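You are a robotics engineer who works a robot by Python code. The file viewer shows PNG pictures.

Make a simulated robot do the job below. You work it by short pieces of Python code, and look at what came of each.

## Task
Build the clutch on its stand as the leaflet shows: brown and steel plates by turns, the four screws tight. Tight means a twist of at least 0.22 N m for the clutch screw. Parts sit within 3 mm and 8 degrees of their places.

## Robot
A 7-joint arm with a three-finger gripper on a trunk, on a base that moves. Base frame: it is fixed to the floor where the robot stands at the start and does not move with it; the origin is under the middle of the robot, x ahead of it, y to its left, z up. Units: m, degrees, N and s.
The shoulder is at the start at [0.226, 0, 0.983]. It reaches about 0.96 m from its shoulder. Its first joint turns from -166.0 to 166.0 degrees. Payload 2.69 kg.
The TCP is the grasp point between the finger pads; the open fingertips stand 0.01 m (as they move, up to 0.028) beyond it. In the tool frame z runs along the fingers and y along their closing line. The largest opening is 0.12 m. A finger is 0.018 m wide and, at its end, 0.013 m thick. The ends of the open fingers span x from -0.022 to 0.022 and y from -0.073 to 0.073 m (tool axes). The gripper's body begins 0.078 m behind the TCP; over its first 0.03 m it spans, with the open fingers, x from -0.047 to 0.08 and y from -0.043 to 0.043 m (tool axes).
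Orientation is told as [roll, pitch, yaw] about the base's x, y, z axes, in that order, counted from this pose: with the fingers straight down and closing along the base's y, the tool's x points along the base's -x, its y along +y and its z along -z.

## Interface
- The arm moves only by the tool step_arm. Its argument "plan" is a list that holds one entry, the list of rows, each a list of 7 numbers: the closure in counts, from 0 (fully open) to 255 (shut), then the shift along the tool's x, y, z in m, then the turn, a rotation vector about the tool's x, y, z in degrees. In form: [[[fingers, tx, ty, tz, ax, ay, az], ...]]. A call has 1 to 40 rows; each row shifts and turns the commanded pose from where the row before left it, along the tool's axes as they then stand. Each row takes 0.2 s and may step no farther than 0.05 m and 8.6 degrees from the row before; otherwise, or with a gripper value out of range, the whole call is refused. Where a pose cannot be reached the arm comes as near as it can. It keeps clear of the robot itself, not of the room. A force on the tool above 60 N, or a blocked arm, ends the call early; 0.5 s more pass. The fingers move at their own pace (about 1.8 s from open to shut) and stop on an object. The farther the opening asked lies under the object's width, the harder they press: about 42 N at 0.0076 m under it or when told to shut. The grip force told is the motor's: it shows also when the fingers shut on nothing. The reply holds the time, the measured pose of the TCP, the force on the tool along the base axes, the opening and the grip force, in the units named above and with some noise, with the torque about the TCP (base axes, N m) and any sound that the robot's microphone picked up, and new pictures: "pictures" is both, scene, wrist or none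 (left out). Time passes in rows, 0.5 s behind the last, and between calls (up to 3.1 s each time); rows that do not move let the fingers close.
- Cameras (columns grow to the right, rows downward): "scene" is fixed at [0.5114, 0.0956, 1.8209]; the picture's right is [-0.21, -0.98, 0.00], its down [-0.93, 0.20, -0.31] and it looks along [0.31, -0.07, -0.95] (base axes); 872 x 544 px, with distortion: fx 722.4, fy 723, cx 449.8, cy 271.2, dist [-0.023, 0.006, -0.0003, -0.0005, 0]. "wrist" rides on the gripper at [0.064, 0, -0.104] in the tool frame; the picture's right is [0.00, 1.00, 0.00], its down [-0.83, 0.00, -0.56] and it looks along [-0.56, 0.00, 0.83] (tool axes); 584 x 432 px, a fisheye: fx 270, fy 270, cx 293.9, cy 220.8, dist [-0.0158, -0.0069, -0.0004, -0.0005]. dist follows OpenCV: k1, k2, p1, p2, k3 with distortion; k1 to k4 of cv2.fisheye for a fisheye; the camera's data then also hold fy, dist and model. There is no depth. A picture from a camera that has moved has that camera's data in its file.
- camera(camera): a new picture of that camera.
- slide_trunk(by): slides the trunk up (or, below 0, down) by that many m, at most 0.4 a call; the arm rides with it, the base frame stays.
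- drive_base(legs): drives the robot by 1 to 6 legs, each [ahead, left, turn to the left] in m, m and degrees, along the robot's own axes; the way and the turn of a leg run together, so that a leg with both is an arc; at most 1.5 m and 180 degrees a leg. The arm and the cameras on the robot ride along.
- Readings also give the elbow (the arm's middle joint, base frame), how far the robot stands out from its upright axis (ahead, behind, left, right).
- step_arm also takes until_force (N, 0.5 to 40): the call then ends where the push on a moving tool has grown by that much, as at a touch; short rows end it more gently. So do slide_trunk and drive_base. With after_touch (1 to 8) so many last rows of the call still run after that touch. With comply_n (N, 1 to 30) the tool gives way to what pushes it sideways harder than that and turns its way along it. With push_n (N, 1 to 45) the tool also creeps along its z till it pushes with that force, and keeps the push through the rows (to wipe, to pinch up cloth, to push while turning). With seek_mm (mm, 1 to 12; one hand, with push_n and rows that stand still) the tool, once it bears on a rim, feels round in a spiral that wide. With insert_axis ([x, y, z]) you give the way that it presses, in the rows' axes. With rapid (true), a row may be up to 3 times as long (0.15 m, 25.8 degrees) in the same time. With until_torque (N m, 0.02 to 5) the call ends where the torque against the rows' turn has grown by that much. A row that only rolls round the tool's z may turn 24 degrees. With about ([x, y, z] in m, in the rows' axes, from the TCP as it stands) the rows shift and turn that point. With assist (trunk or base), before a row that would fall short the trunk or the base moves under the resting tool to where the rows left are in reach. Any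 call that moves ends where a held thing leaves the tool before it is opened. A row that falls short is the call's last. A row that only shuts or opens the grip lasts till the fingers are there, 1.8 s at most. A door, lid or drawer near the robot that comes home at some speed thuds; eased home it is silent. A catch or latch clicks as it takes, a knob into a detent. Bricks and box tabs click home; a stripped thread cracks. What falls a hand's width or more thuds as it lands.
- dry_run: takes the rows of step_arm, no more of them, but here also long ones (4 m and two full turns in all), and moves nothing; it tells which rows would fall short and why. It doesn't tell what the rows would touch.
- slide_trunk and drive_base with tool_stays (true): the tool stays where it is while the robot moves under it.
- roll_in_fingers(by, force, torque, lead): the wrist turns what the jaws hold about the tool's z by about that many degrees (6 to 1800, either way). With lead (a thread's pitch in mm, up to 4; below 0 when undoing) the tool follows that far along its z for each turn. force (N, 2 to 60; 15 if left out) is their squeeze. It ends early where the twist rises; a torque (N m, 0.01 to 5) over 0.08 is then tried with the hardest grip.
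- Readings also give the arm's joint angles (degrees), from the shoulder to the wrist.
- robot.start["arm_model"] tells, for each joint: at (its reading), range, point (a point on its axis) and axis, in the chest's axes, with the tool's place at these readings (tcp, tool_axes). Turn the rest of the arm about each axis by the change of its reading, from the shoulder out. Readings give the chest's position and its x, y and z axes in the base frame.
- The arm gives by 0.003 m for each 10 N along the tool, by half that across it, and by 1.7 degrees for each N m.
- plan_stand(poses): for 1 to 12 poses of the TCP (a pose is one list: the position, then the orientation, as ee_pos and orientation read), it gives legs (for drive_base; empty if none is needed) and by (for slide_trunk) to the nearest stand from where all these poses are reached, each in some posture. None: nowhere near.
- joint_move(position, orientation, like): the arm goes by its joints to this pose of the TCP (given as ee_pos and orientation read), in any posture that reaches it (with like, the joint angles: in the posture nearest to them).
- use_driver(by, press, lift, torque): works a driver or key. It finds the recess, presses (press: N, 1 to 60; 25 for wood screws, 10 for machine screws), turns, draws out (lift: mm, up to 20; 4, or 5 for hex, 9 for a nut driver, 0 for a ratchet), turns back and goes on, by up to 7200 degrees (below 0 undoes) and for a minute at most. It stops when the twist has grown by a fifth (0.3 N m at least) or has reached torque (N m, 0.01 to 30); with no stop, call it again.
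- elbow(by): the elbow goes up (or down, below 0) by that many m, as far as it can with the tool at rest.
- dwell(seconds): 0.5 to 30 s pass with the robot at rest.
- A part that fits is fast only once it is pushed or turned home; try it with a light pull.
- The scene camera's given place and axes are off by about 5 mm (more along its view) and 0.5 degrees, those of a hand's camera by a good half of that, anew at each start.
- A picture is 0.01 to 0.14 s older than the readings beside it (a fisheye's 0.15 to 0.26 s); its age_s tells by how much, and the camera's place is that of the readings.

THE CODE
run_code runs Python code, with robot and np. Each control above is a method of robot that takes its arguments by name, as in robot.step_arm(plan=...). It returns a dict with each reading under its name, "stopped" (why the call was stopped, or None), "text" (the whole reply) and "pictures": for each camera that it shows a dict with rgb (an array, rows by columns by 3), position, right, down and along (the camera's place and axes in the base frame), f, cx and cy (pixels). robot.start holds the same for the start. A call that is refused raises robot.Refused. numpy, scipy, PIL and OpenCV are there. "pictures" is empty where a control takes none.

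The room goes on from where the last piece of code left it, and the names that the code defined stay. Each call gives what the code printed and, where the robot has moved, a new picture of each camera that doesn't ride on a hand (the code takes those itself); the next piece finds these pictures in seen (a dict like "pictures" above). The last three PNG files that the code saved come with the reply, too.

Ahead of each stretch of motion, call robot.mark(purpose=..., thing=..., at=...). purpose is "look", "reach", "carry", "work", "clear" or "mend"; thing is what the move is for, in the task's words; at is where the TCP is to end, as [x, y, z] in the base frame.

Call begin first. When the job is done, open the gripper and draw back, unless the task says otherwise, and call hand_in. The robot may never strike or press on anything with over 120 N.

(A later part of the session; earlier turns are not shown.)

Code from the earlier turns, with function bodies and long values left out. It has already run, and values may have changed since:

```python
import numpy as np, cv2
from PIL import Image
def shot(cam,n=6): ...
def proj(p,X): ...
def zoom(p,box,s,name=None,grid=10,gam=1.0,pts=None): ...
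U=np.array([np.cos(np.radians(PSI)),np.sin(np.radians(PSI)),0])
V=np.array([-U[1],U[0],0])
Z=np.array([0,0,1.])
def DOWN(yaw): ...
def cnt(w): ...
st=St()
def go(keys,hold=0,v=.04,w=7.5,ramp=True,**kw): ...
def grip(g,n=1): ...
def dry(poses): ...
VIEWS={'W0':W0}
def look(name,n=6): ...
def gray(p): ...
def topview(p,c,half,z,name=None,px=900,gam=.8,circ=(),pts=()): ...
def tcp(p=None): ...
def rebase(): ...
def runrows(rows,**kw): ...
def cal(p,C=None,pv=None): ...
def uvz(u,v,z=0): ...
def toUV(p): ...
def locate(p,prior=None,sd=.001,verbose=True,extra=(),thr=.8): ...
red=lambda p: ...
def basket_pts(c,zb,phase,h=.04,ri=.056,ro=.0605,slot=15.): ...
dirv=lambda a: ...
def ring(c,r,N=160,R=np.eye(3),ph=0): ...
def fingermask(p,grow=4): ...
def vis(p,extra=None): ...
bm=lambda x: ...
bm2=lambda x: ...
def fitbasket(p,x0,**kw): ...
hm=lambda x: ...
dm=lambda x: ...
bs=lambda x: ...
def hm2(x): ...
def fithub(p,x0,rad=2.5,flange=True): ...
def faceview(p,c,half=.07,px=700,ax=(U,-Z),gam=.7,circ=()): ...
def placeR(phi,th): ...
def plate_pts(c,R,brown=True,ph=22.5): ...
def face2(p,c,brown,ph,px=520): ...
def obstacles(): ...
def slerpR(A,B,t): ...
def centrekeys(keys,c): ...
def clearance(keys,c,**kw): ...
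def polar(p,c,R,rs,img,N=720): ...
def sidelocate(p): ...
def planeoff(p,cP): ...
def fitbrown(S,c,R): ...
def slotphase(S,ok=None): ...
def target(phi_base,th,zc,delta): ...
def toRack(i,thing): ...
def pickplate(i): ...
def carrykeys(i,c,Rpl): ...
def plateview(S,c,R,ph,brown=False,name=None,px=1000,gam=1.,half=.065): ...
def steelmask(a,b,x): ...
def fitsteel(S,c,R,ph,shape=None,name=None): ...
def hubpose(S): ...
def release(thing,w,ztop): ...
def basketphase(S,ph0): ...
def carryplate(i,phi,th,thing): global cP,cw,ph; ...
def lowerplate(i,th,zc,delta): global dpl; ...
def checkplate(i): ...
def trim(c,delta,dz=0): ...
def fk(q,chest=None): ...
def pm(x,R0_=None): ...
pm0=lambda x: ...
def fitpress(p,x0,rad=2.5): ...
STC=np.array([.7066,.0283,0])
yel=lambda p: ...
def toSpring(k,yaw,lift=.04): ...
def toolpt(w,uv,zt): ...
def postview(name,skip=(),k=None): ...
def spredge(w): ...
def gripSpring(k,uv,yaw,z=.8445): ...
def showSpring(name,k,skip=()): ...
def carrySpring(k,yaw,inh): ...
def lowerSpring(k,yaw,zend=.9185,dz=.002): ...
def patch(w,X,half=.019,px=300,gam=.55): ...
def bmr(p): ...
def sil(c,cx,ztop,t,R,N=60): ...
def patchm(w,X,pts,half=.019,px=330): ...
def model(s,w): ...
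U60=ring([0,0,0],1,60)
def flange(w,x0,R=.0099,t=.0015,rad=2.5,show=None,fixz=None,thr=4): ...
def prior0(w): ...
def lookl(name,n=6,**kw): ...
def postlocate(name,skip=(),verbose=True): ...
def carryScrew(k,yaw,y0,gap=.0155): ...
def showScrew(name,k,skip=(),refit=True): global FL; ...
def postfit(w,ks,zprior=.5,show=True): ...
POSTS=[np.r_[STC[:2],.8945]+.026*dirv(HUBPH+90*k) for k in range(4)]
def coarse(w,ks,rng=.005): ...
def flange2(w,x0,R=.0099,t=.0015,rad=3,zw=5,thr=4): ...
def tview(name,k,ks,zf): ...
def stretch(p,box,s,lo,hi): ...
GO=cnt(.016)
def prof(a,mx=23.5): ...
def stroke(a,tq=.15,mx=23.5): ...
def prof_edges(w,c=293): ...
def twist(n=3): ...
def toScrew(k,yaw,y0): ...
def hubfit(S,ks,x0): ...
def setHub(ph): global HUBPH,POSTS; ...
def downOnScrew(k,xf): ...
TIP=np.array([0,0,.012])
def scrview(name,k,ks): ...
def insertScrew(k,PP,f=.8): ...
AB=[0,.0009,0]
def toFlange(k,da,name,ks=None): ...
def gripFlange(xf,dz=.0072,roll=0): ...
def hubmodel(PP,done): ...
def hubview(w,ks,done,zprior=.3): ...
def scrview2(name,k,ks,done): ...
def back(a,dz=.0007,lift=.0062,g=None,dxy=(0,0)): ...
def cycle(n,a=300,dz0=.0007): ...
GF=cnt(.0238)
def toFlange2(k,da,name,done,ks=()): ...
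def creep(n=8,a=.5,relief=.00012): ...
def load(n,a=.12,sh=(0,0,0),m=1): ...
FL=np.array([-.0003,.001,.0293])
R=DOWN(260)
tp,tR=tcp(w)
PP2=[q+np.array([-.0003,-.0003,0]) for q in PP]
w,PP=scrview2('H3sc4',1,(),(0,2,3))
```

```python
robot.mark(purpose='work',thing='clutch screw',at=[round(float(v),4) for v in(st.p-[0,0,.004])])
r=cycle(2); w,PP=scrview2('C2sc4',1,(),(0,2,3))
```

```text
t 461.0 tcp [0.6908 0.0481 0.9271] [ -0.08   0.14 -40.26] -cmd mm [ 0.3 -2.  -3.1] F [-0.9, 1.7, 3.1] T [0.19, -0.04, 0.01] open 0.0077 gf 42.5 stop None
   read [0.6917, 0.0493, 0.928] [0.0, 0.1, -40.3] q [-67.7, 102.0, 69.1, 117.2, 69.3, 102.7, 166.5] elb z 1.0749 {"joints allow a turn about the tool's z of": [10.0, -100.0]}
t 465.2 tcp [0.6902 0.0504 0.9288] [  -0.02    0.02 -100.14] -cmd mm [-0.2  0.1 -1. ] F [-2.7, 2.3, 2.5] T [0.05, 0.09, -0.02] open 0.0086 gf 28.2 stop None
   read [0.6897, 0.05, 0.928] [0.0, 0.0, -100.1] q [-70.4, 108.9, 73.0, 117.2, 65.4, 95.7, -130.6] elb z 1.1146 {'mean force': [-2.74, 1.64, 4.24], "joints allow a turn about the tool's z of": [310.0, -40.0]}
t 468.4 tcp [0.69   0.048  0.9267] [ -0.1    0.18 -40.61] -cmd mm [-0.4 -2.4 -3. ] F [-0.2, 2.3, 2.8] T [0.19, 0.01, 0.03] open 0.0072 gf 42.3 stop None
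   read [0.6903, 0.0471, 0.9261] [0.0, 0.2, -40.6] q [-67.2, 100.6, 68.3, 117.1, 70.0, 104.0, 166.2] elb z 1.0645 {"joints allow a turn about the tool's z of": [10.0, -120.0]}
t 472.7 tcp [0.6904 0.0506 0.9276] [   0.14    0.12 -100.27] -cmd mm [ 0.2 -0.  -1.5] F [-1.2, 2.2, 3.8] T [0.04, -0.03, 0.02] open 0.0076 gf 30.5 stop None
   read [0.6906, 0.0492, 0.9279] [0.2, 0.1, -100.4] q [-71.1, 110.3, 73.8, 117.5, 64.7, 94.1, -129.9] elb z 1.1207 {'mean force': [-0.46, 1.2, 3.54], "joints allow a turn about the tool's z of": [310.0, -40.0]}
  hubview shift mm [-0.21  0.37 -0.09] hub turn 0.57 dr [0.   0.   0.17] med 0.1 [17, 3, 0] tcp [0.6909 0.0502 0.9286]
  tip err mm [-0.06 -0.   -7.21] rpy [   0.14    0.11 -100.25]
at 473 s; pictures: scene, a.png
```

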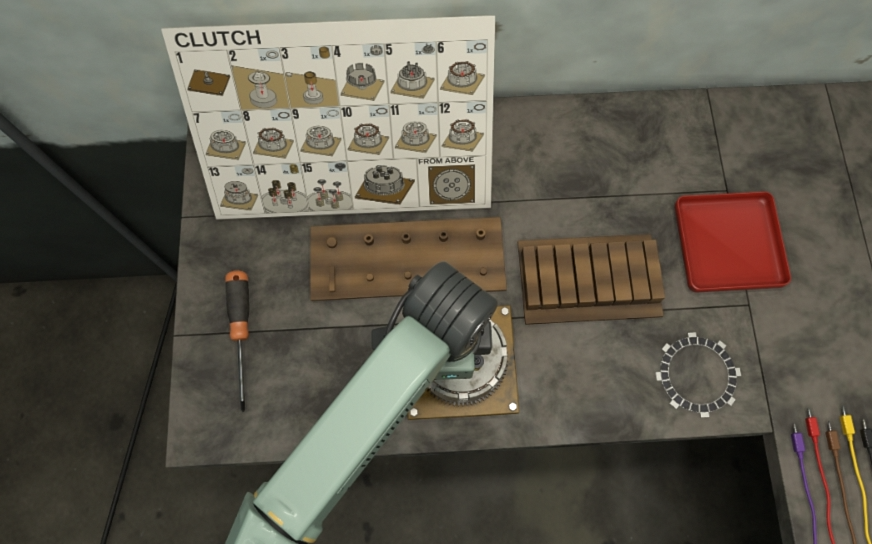

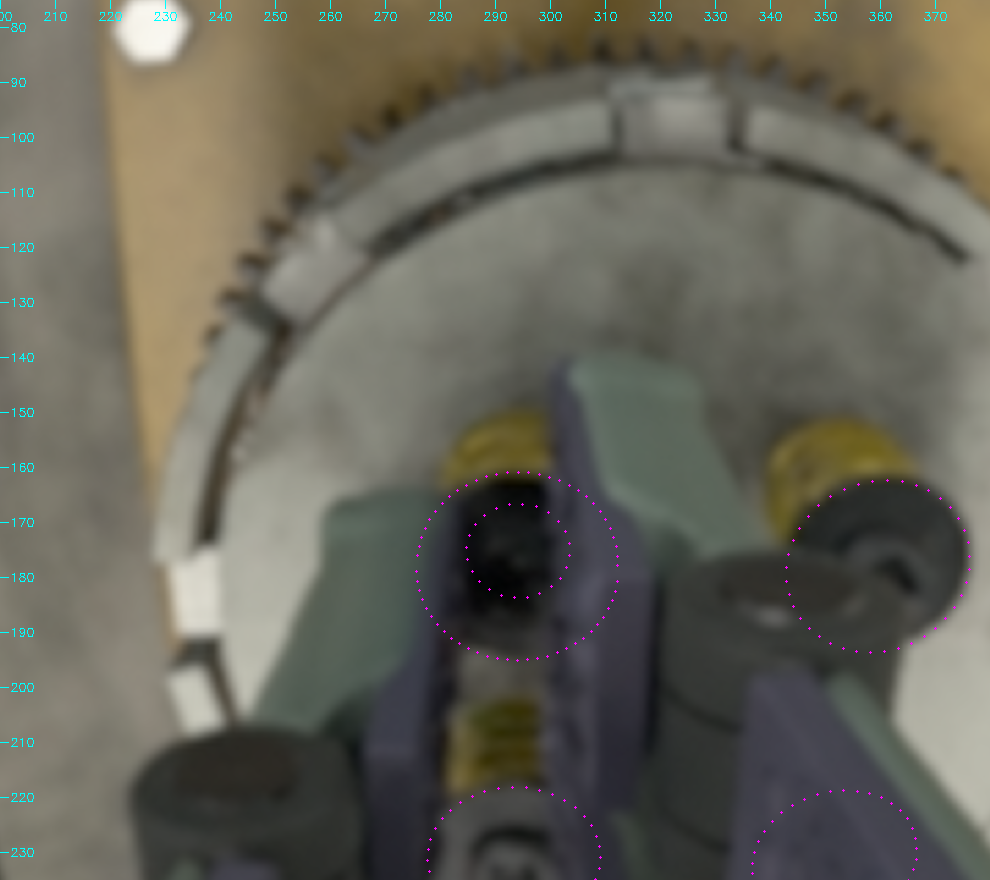

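```python
r=cycle(2)
if r is None:
    r=stroke(260,tq=.12); print(r['stopped'])
w=lookl('C5sc4'); zoom(w,(200,75,380,235),5.5,'b.png',gam=.7)
```

```text
t 476.0 tcp [0.6902 0.0482 0.9252] [ -0.06  -0.03 -40.66] -cmd mm [-0.7 -2.  -3.4] F [-0.5, 1.5, 4.0] T [0.1, -0.03, 0.0] open 0.0073 gf 42.4 stop None
   read [0.6912, 0.0493, 0.9268] [0.1, -0.2, -40.8] q [-67.7, 100.9, 68.9, 117.6, 70.1, 103.0, 166.6] elb z 1.0692 {"joints allow a turn about the tool's z of": [10.0, -110.0]}
t 480.3 tcp [0.6895 0.0499 0.9257] [   0.04    0.09 -100.11] -cmd mm [-1.3 -0.5 -2.2] F [0.2, 2.1, 4.3] T [0.01, 0.02, -0.03] open 0.008 gf 28.7 stop None
   read [0.6901, 0.0508, 0.9251] [0.1, -0.1, -100.3] q [-71.5, 111.6, 74.6, 117.6, 63.9, 92.7, -129.4] elb z 1.1294 {'mean force': [-0.44, 0.43, 3.47], "joints allow a turn about the tool's z of": [310.0, -40.0]}
t 483.5 tcp [0.6895 0.048  0.9248] [  0.05  -0.15 -40.51] -cmd mm [-1.3 -2.4 -3.1] F [1.2, 0.3, 0.3] T [0.03, -0.08, 0.01] open 0.008 gf 41.5 stop None
   read [0.6901, 0.0498, 0.9251] [0.2, -0.1, -40.6] q [-68.2, 101.9, 69.8, 118.0, 69.9, 101.6, 166.7] elb z 1.075 {"joints allow a turn about the tool's z of": [10.0, -100.0]}
t 487.8 tcp [0.6895 0.0507 0.9266] [  -0.02    0.12 -100.26] -cmd mm [-1.4  0.2 -0.6] F [-1.2, 0.6, 2.1] T [0.02, -0.02, 0.04] open 0.008 gf 31.5 stop None
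   read [0.6895, 0.0512, 0.9265] [0.1, 0.1, -100.4] q [-71.0, 110.1, 73.7, 117.5, 64.8, 94.3, -130.0] elb z 1.12 {'mean force': [-0.7, 1.2, 1.77], "joints allow a turn about the tool's z of": [310.0, -40.0]}
t 490.6 tcp [0.6913 0.0469 0.9261] [ 0.09  0.03 30.01] -cmd mm [ 0.4 -3.6 -1. ] F [-2.6, -2.1, 0.5] T [-0.08, 0.14, -0.19] open 0.0071 gf 42.0 stop stopped in row 12: the torque grew by the amount asked; the commanded pose is now the measured one
   read [0.6913, 0.0485, 0.9252] [0.2, 0.0, 29.9] q [-68.5, 104.1, 70.9, 117.4, 68.4, 99.9, 97.0] elb z 1.0873 {"joints allow a turn about the tool's z of": [80.0, -90.0], 'stopped in row 12': 'the torque grew by the amount asked; the commanded pose is now the measured one'}
stopped in row 12: the torque grew by the amount asked; the commanded pose is now the measured one
  locate n 18 inl 16 med 0.22 shift mm [ 0.3  0.7 -0.3] [ 0.   -0.01 -0.02] sd [0.3  0.25 0.29]
  vis tcp [0.6917 0.0476 0.9258] [ 0.08  0.02 29.99]
at 491 s; pictures: scene, b.png
```

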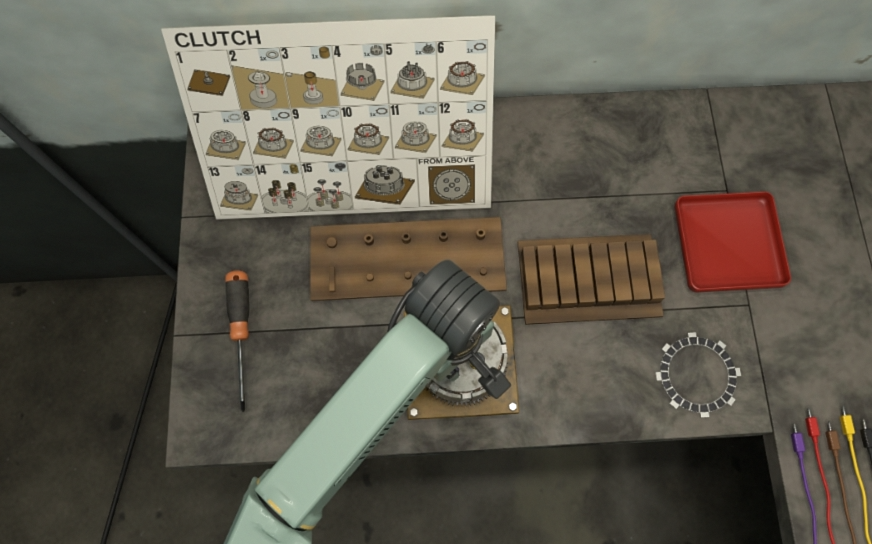

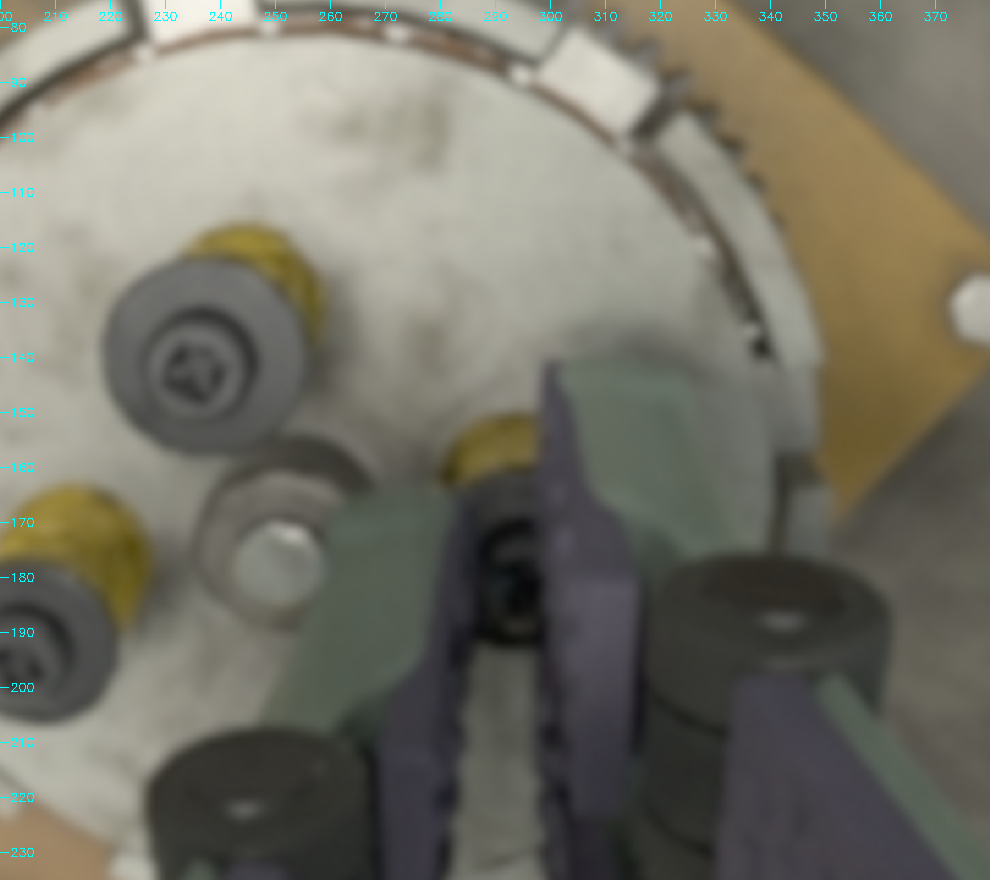

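```python
r=runrows([[GO,0,0,-.0015,0,0,0],[GF,0,0,-.001,0,0,-8],[GF,0,0,0,0,0,-8],[GF,0,0,0,0,0,0]],about=AB)
w=lookl('Fsc4'); PP=hubview(w,(),(1,2,3)); tp,tR=tcp(w); xf,uv=flange2(w,(np.r_[PP[1][:2],.8965]-tp)@tR,R=.0097,t=.001,rad=4); zoom(w,(200,85,375,245),5.5,'a.png',gam=.7,pts=uv)
```

```text
t 491.6 tcp [0.6924 0.0485 0.9289] [ 0.25 -0.26 46.66] -cmd mm [0.7 0.9 0.6] F [-0.3, -0.5, -0.5] T [-0.02, 0.0, -0.02] open 0.0241 gf 0.1 stop None
   read [0.6924, 0.0487, 0.9266] [0.3, -0.3, 46.5] q [-69.1, 106.6, 72.0, 117.0, 67.2, 98.1, 81.4] elb z 1.1026 {"joints allow a turn about the tool's z of": [90.0, -70.0]}
  locate n 7 inl 3 med 0.77 shift mm [ 1.4  0.1 -1.7] [ 0.01 -0.02 -0.06] sd [0.36 0.37 0.29]
  vis tcp [0.6938 0.0485 0.9272] [ 0.24 -0.28 46.59]
  hubview shift mm [-0.64 -0.27  0.28] hub turn 3.97 dr [0.   0.   0.18] med 0.2 [28, 24, 21] tcp [0.6932 0.0483 0.9275]
  flange tool mm [ 1.61  1.93 30.96] n 51 med 0.2
at 492 s; pictures: scene, a.png
```

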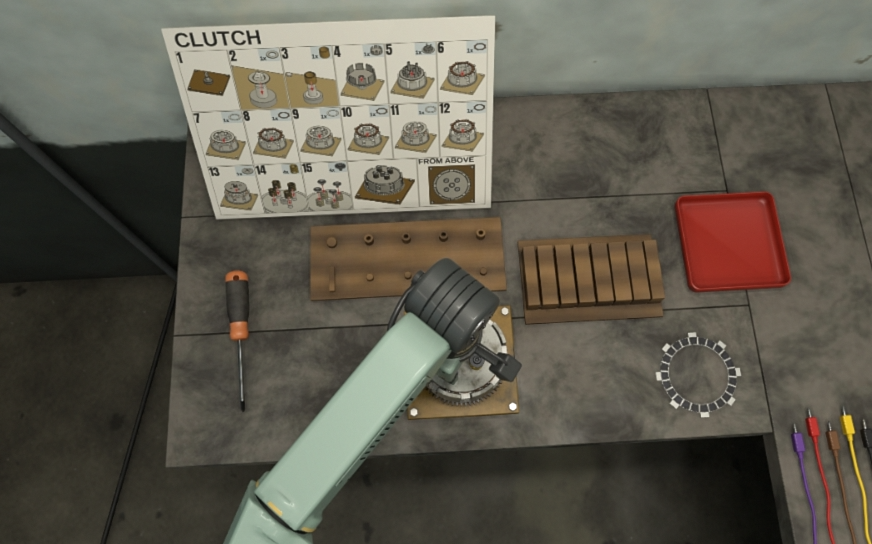

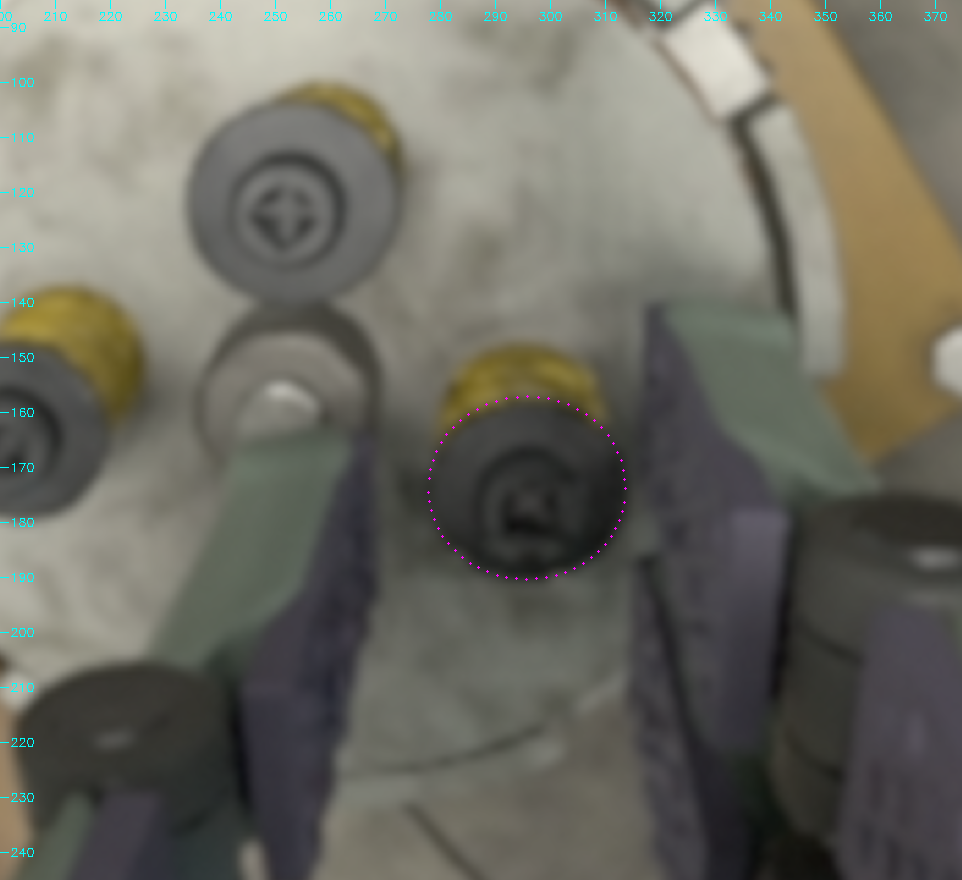

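```python
setHub(37.5)
r=runrows([[GF,xf[0]+.0001,xf[1]-.0004,.001,0,0,0],[GF,0,0,.0026,0,0,0],[GF,0,0,.0026,0,0,0]],until_force=6)
w=lookl('F2sc4'); PP=hubview(w,(),(1,2,3)); tp,tR=tcp(w); xf,uv=flange2(w,(np.r_[PP[1][:2],.8965]-tp)@tR,R=.0097,t=.001,rad=4); zoom(w,(200,85,375,245),5.5,'b.png',gam=.7,pts=uv)
if not r['stopped'] and xf[2]<.0258 and np.hypot(xf[0],xf[1]-.0004)<.0015:
    r=runrows([[255,0,0,0,0,0,0]]*3); wA=shot('wrist',12)
    if r['opening']>.017:
        r=runrows([[255,0,0,0,0,0,a] for a in (2,2,2,2,2,1.5,1.2,.8,.6,.6,.6,.6)],about=[0,.0005,0]); t=twist(3); wB=shot('wrist',12)
        Image.fromarray(np.hstack([stretch(q,(272,163,312,203),11,0,70) for q in(wA,wB)])).save('a.png')
```

```text
t 492.5 tcp [0.6896 0.0485 0.9209] [ 0.17 -0.31 46.7 ] -cmd mm [-1.3  0.4 -0.3] F [-0.5, 0.6, -0.7] T [0.03, 0.02, 0.02] open 0.0241 gf 0.1 stop None
   read [0.6891, 0.0491, 0.9208] [0.3, -0.3, 46.5] q [-69.5, 106.1, 72.4, 118.0, 67.7, 97.6, 81.0] elb z 1.0989 {"joints allow a turn about the tool's z of": [90.0, -80.0]}
  locate n 7 inl 6 med 0.09 shift mm [0.9 0.9 1.6] [ 0.06 -0.04 -0.04] sd [0.33 0.35 0.3 ]
  vis tcp [0.6906 0.0495 0.9226] [ 0.18 -0.38 46.66]
  hubview shift mm [ 0.29 -0.28  0.18] hub turn -0.08 dr [0.   0.   0.14] med 0.19 [31, 33, 40] tcp [0.6909 0.0492 0.9228]
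  flange tool mm [ 0.63 -0.33 26.32] n 53 med 0.21
at 493 s; pictures: scene, b.png
```

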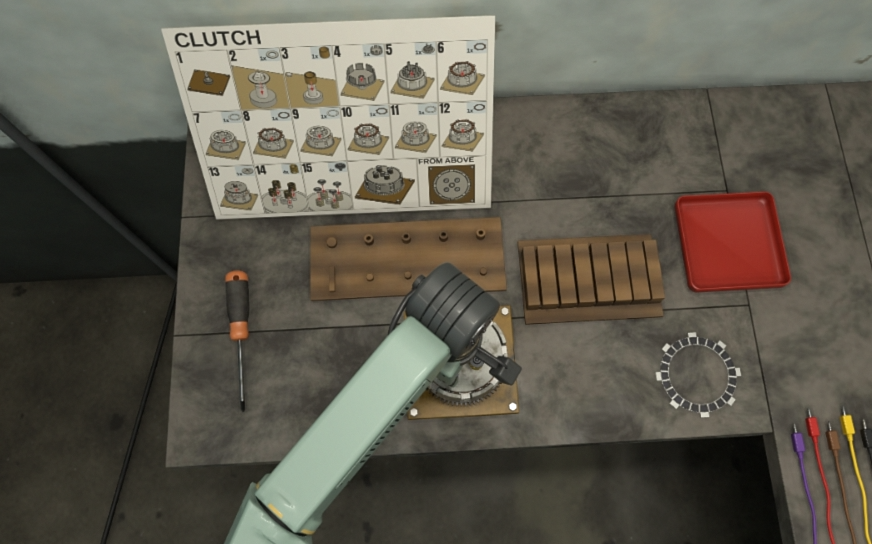

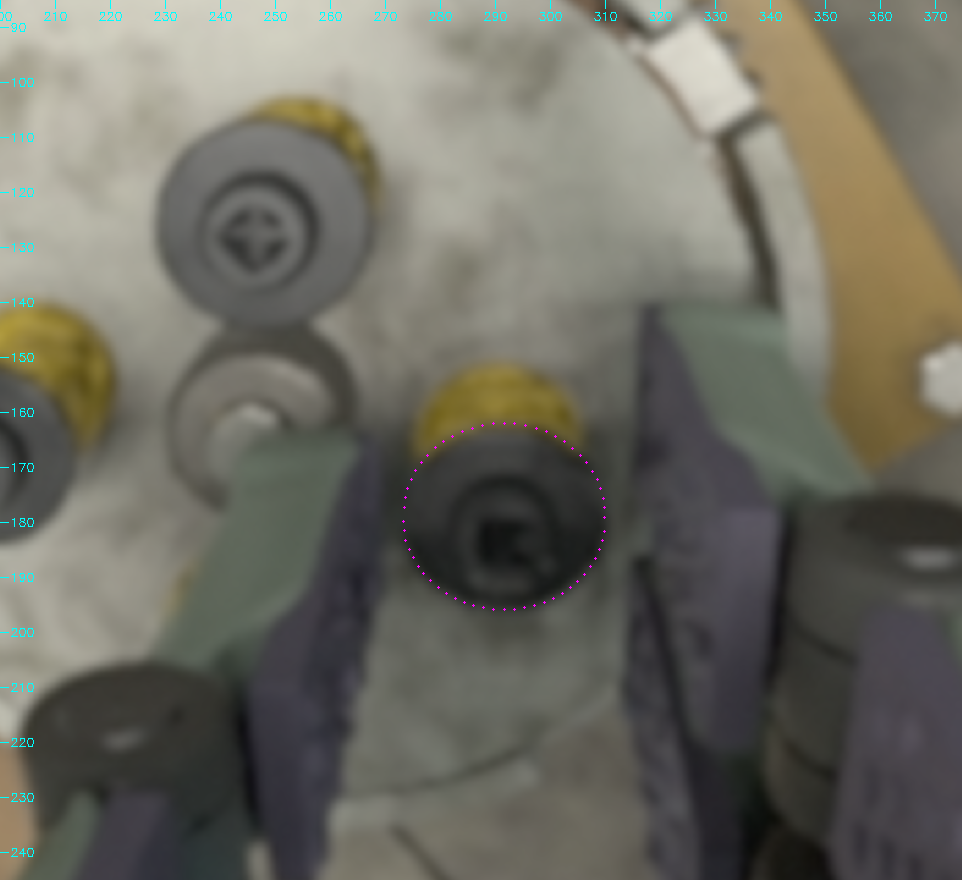

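```python
r=runrows([[GF,.0005,-.0006,.0017,0,0,0],[255,0,0,0,0,0,0],[255,0,0,0,0,0,0],[255,0,0,0,0,0,0]]); wA=shot('wrist',12)
if r['opening']>.017:
    r=runrows([[255,0,0,0,0,0,a] for a in (2,2,2,2,2,1.5,1.2,.8,.6,.6,.6,.6)],about=[0,.0005,0]); t=twist(3); wB=shot('wrist',12)
    Image.fromarray(np.hstack([stretch(q,(272,163,312,203),11,0,70) for q in(wA,wB)])).save('a.png'); zoom(wB,(200,85,375,245),5.5,'b.png',gam=.7)
```

```text
t 494.0 tcp [0.6903 0.0488 0.9188] [ 0.24 -0.34 46.73] -cmd mm [-0.7  0.4 -2.3] F [0.2, 0.0, -0.4] T [0.0, -0.02, 0.03] open 0.019 gf 41.2 stop None
   read [0.69, 0.0489, 0.9188] [0.4, -0.4, 46.6] q [-69.5, 106.0, 72.6, 118.2, 67.9, 97.4, 80.8] elb z 1.0979 {'mean force': [-0.03, 0.14, -0.12], "joints allow a turn about the tool's z of": [90.0, -80.0]}
t 496.7 tcp [0.6914 0.0486 0.9193] [ 0.03 -0.77 31.38] -cmd mm [ 0.4  0.2 -1.8] F [3.3, 1.5, -0.5] T [-0.01, -0.08, 0.19] open 0.0185 gf 42.2 stop None
   read [0.6906, 0.0485, 0.9188] [0.1, -0.8, 31.3] q [-69.0, 103.7, 71.2, 118.4, 69.5, 99.3, 95.3] elb z 1.0839 {"joints allow a turn about the tool's z of": [80.0, -90.0]}
twist [0.19, 0.22, 0.14, 0.18] 0.182 F [3.43, 1.54, -0.18] gf 41.8 open 0.0185
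at 498 s; pictures: scene, a.png, b.png
```

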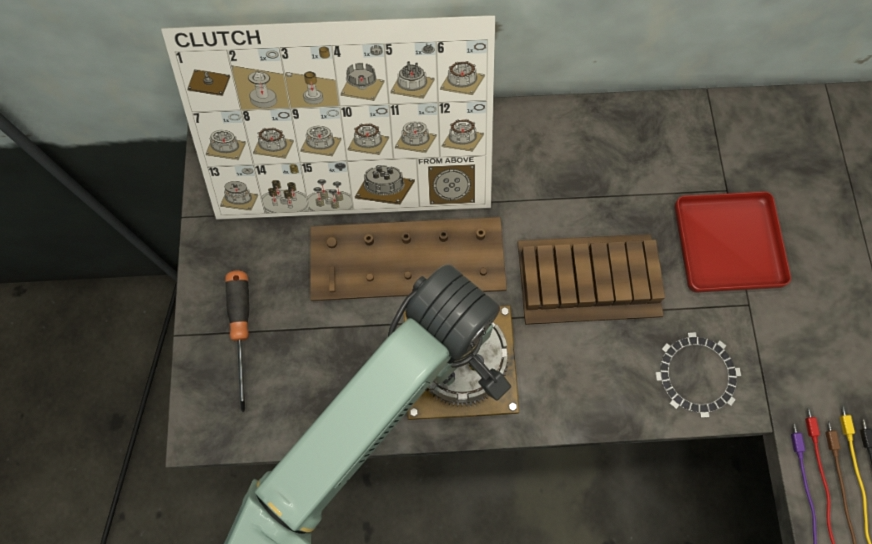

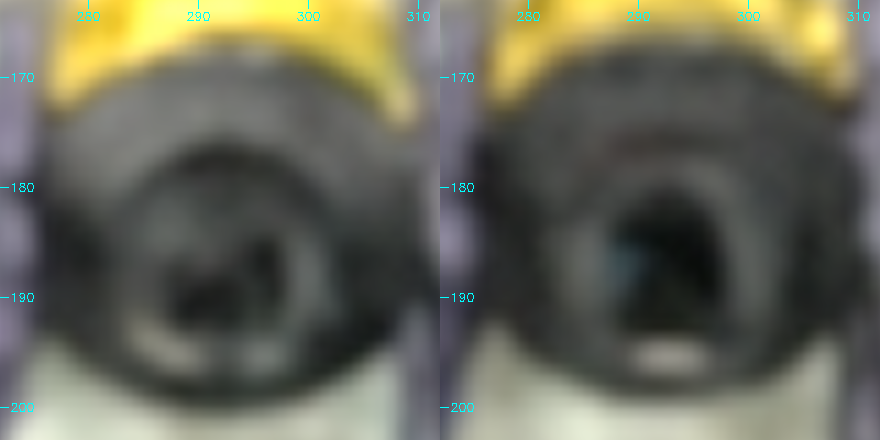

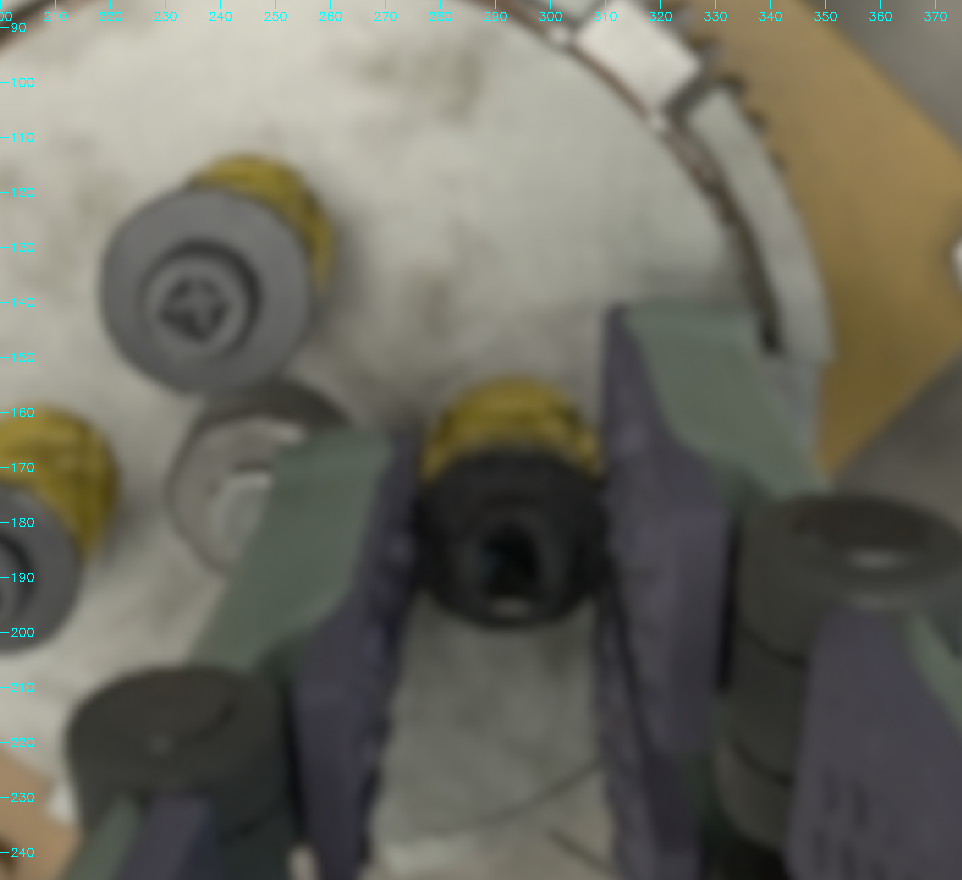

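```python
r=runrows([[255,-.00035*(i<4),0,-.00025*(i<4),0,0,.7] for i in range(10)],about=[0,.0005,0]); t=twist(3)
w=lookl('G2sc4'); PP=hubview(w,(),(1,2,3)); zoom(w,(200,85,375,245),5.5,'b.png',gam=.7)
```

```text
t 500.5 tcp [0.693  0.0491 0.9202] [ 0.17 -0.48 24.51] -cmd mm [ 0.8 -0.1 -1.9] F [3.3, 2.8, -0.5] T [0.06, -0.09, 0.26] open 0.0185 gf 42.3 stop None
   read [0.6912, 0.0507, 0.9181] [0.2, -0.4, 24.4] q [-68.5, 102.8, 70.8, 118.1, 69.9, 100.4, 102.0] elb z 1.0803 {"joints allow a turn about the tool's z of": [70.0, -100.0]}
twist [0.26, 0.24, 0.27, 0.29] 0.265 F [3.27, 2.49, 0.22] gf 41.7 open 0.0185
  locate n 20 inl 18 med 0.16 shift mm [-0.7  0.7 -0.2] [-0.03 -0.01  0.01] sd [0.29 0.24 0.27]
  vis tcp [0.6923 0.0497 0.92  ] [ 0.15 -0.55 24.39]
  hubview shift mm [ 0.37 -0.11 -0.61] hub turn -4.25 dr [0.   0.   0.17] med 0.12 [18, 30, 29] tcp [0.6926 0.0496 0.9194]
at 502 s; pictures: scene, b.png
```

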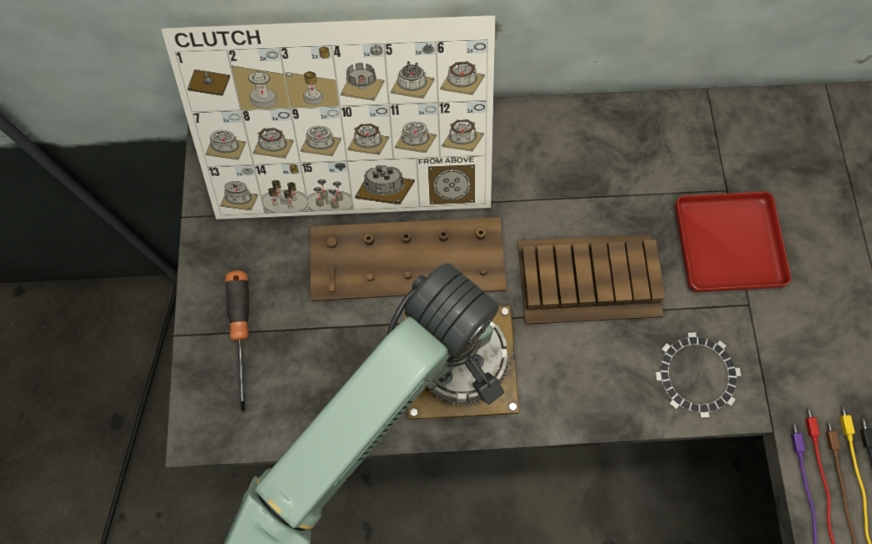

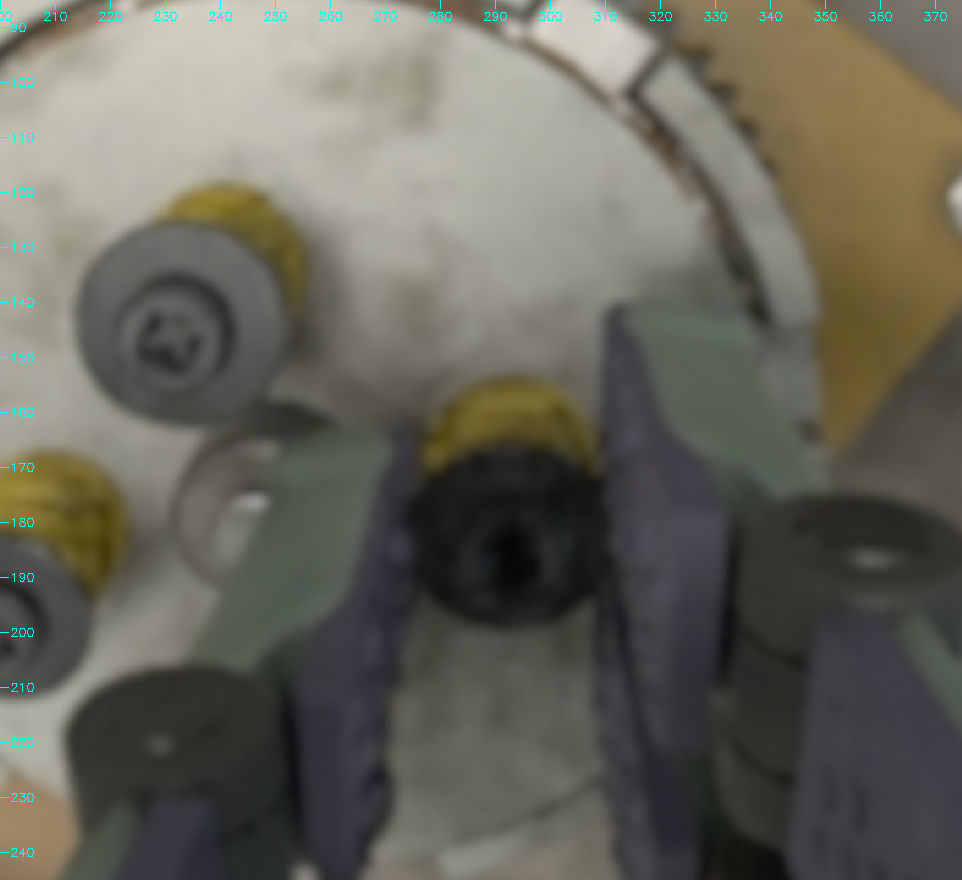

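```python
t=twist(4)
def headcrop(n,k,done,ks=()):
    w=VIEWS[n]; pv=w['pv'].copy() if w.get('pv') is not None else None
    c=cal(w); q=POSTS[k]+[0,0,.0052]; u=proj(c,q)[0]; g=gray(w)
    s=np.linspace(-.0125,.0125,250); xx,yy=np.meshgrid(s,s); P=q-xx[...,None]*V-yy[...,None]*U
    uv=proj(c,P.reshape(-1,3)).reshape(250,250,2).astype(np.float32); im=cv2.remap(g.astype(np.float32),uv[...,0],uv[...,1],cv2.INTER_CUBIC)
    m=im[70:180,70:180]; im=(np.clip((im-m.min())/(np.percentile(m,99)-m.min()),0,1)*255).astype(np.uint8); im=np.dstack([im]*3).copy(); cv2.putText(im,'%s post%d'%(n,k),(3,14),0,.5,(0,255,255),1); return im
setHub(33.4)
rows=[[headcrop(n,2,()) for n in('D8sc1','H2sc3','C5sc3','F2sc4','G2sc4')],[headcrop(n,0,()) for n in('Hsc3','H3sc3','C4sc3','F2sc3','H3sc4')],[headcrop(n,3,()) for n in('G3sc3','G5sc3','C5sc4','F2sc4','G2sc4')]]
Image.fromarray(np.vstack([np.hstack(x) for x in rows])).save('a.png')
```

```text
twist [0.29, 0.29, 0.24, 0.27, 0.25] 0.268 F [3.48, 2.78, 0.07] gf 42.2 open 0.0185
at 504 s; pictures: scene, a.png
```

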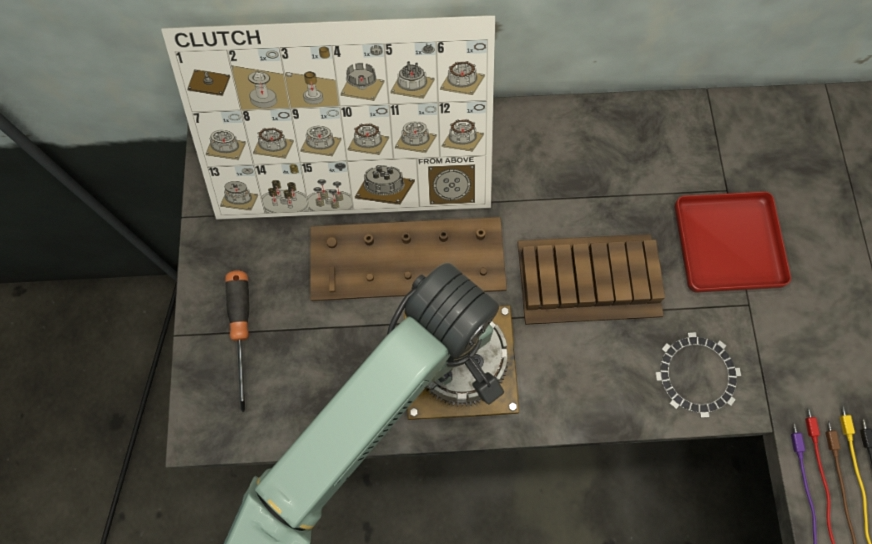

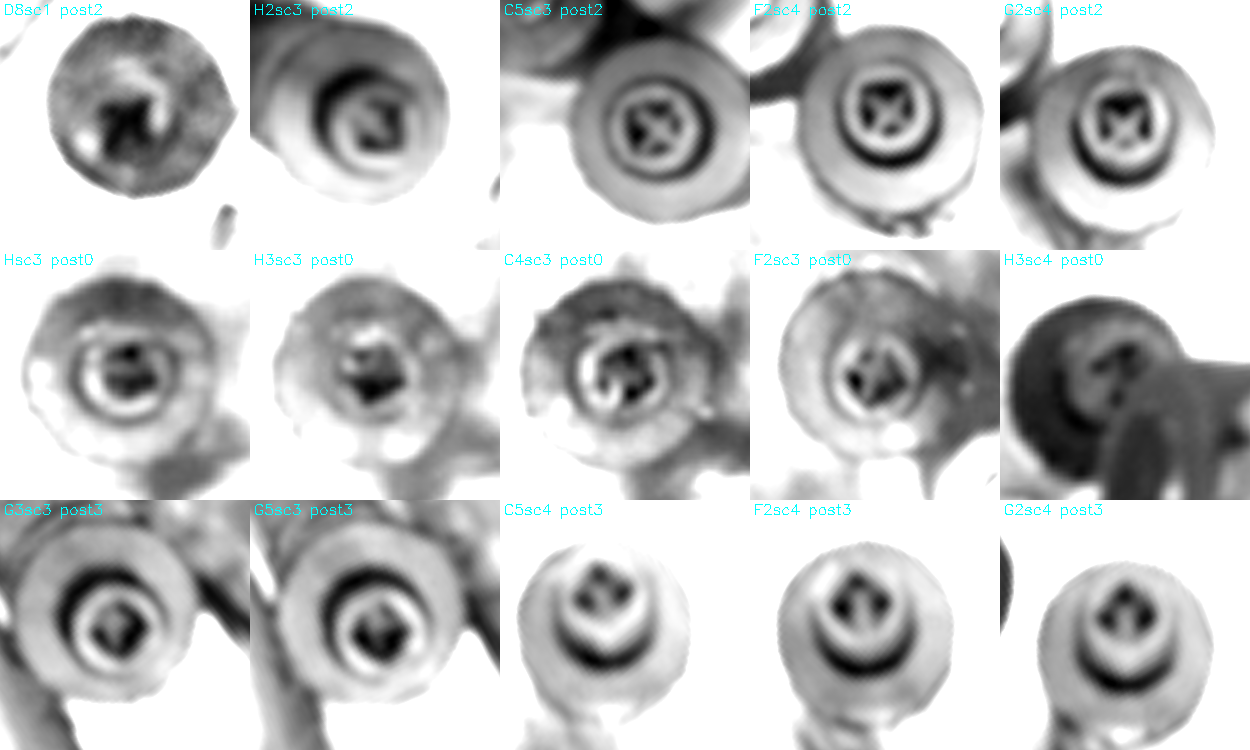

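```python
end=np.array([.625,.16,1.0])
robot.mark(purpose='clear',thing='clutch',at=end.tolist())
d=dry([(st.p+[0,0,.04],DOWN(24)),(end,DOWN(0))])
r=grip(cnt(.023),1)
a=st.p; r=go([(a+[0,0,.03],None,None,.015),(np.r_[(a+(end-a)*.3)[:2],.985],DOWN(15),cnt(.06)),(end,DOWN(0),0)],hold=4)
S=shot('scene',12); w=look('END',10)
topview(cal(S),np.r_[STC[:2],.872],.095,.872,'a.png')
Image.fromarray(patch(w,np.r_[STC[:2],.865],half=.09,px=900,gam=.8)).save('b.png')
```

```text
every row is in reach
t 505.2 tcp [0.6932 0.0491 0.9201] [ 0.14 -0.47 24.46] -cmd mm [ 0.5 -0.5  0.7] F [0.1, 0.7, 0.2] T [0.0, -0.01, 0.0] open 0.0237 gf 0.2 stop None
   read [0.6913, 0.0507, 0.918] [0.2, -0.5, 24.3] q [-68.5, 102.7, 70.9, 118.0, 70.0, 100.4, 102.2] elb z 1.0778 {'mean force': [0.04, 0.26, -0.19], "joints allow a turn about the tool's z of": [70.0, -100.0]}
t 507.7 tcp [0.6254 0.1609 1.0019] [-0.09  0.05 -0.21] -cmd mm [0.4 0.9 1.9] F [0.5, -0.6, 0.7] T [0.03, -0.04, -0.02] open 0.12 gf 0.0 stop None
   read [0.625, 0.1624, 1.0009] [-0.1, 0.0, -0.3] q [-89.4, 108.7, 60.9, 115.5, 59.5, 106.2, 144.8] elb z 1.1183 {'mean force': [-0.15, -0.01, 0.03], "joints allow a turn about the tool's z of": [30.0, -10.0]}
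at 508 s; pictures: scene, a.png, b.png
```

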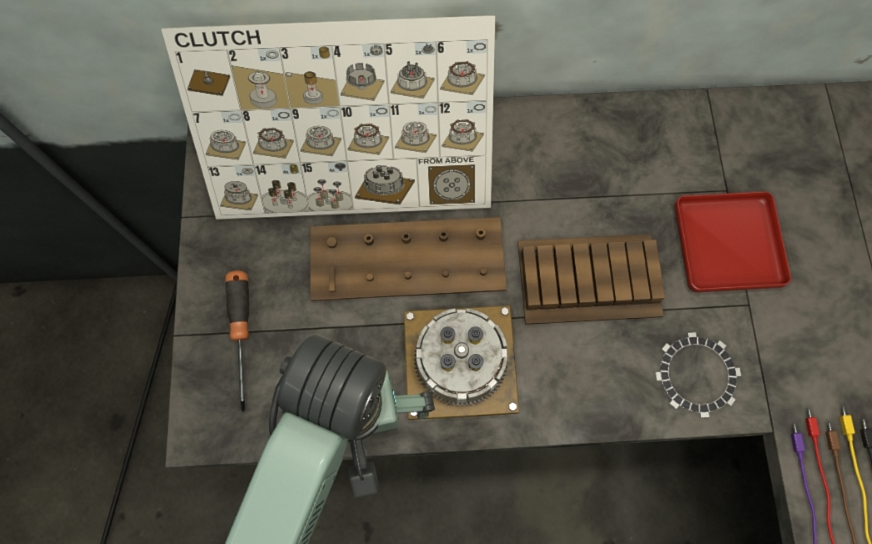

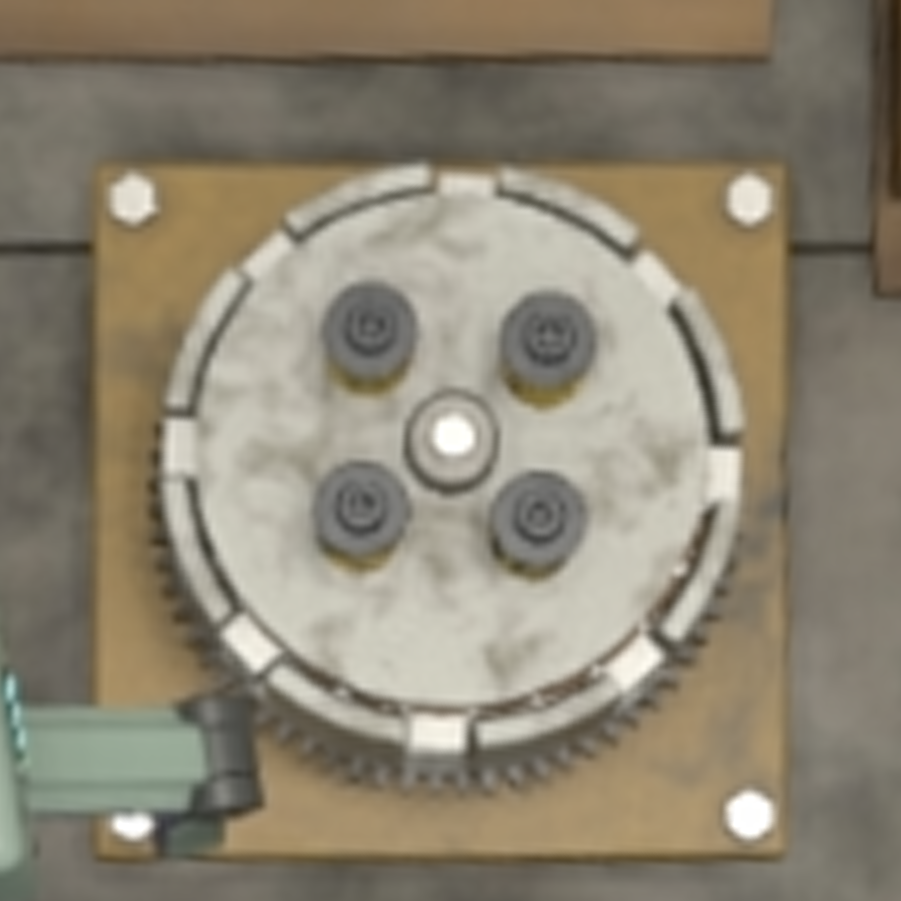

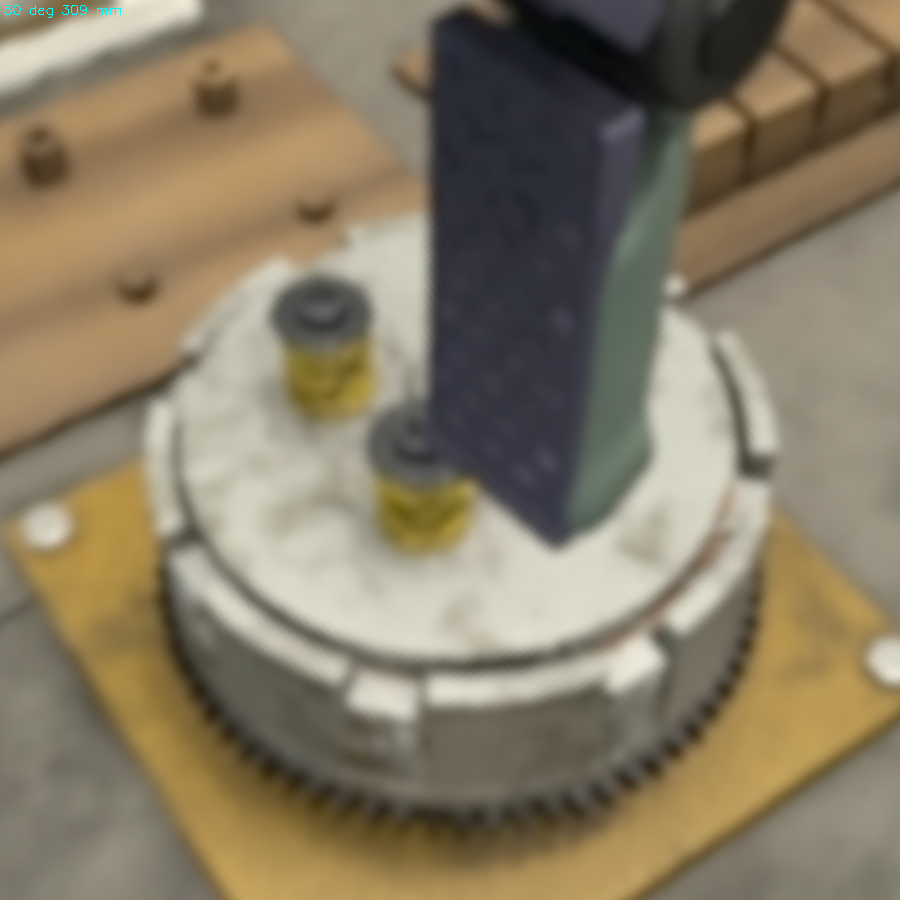

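```python
from PIL import Image
r = robot.camera(camera="scene")
im = r["pictures"]["scene"]["rgb"]
Image.fromarray(im).resize((1744,1088), Image.LANCZOS).save("final_scene.png")
r2 = robot.camera(camera="wrist")
Image.fromarray(r2["pictures"]["wrist"]["rgb"]).resize((1168,864), Image.LANCZOS).save("final_wrist.png")
print(r["text"][:800])
```

```text
taken
at 508 s; pictures: final_scene.png, final_wrist.png
```

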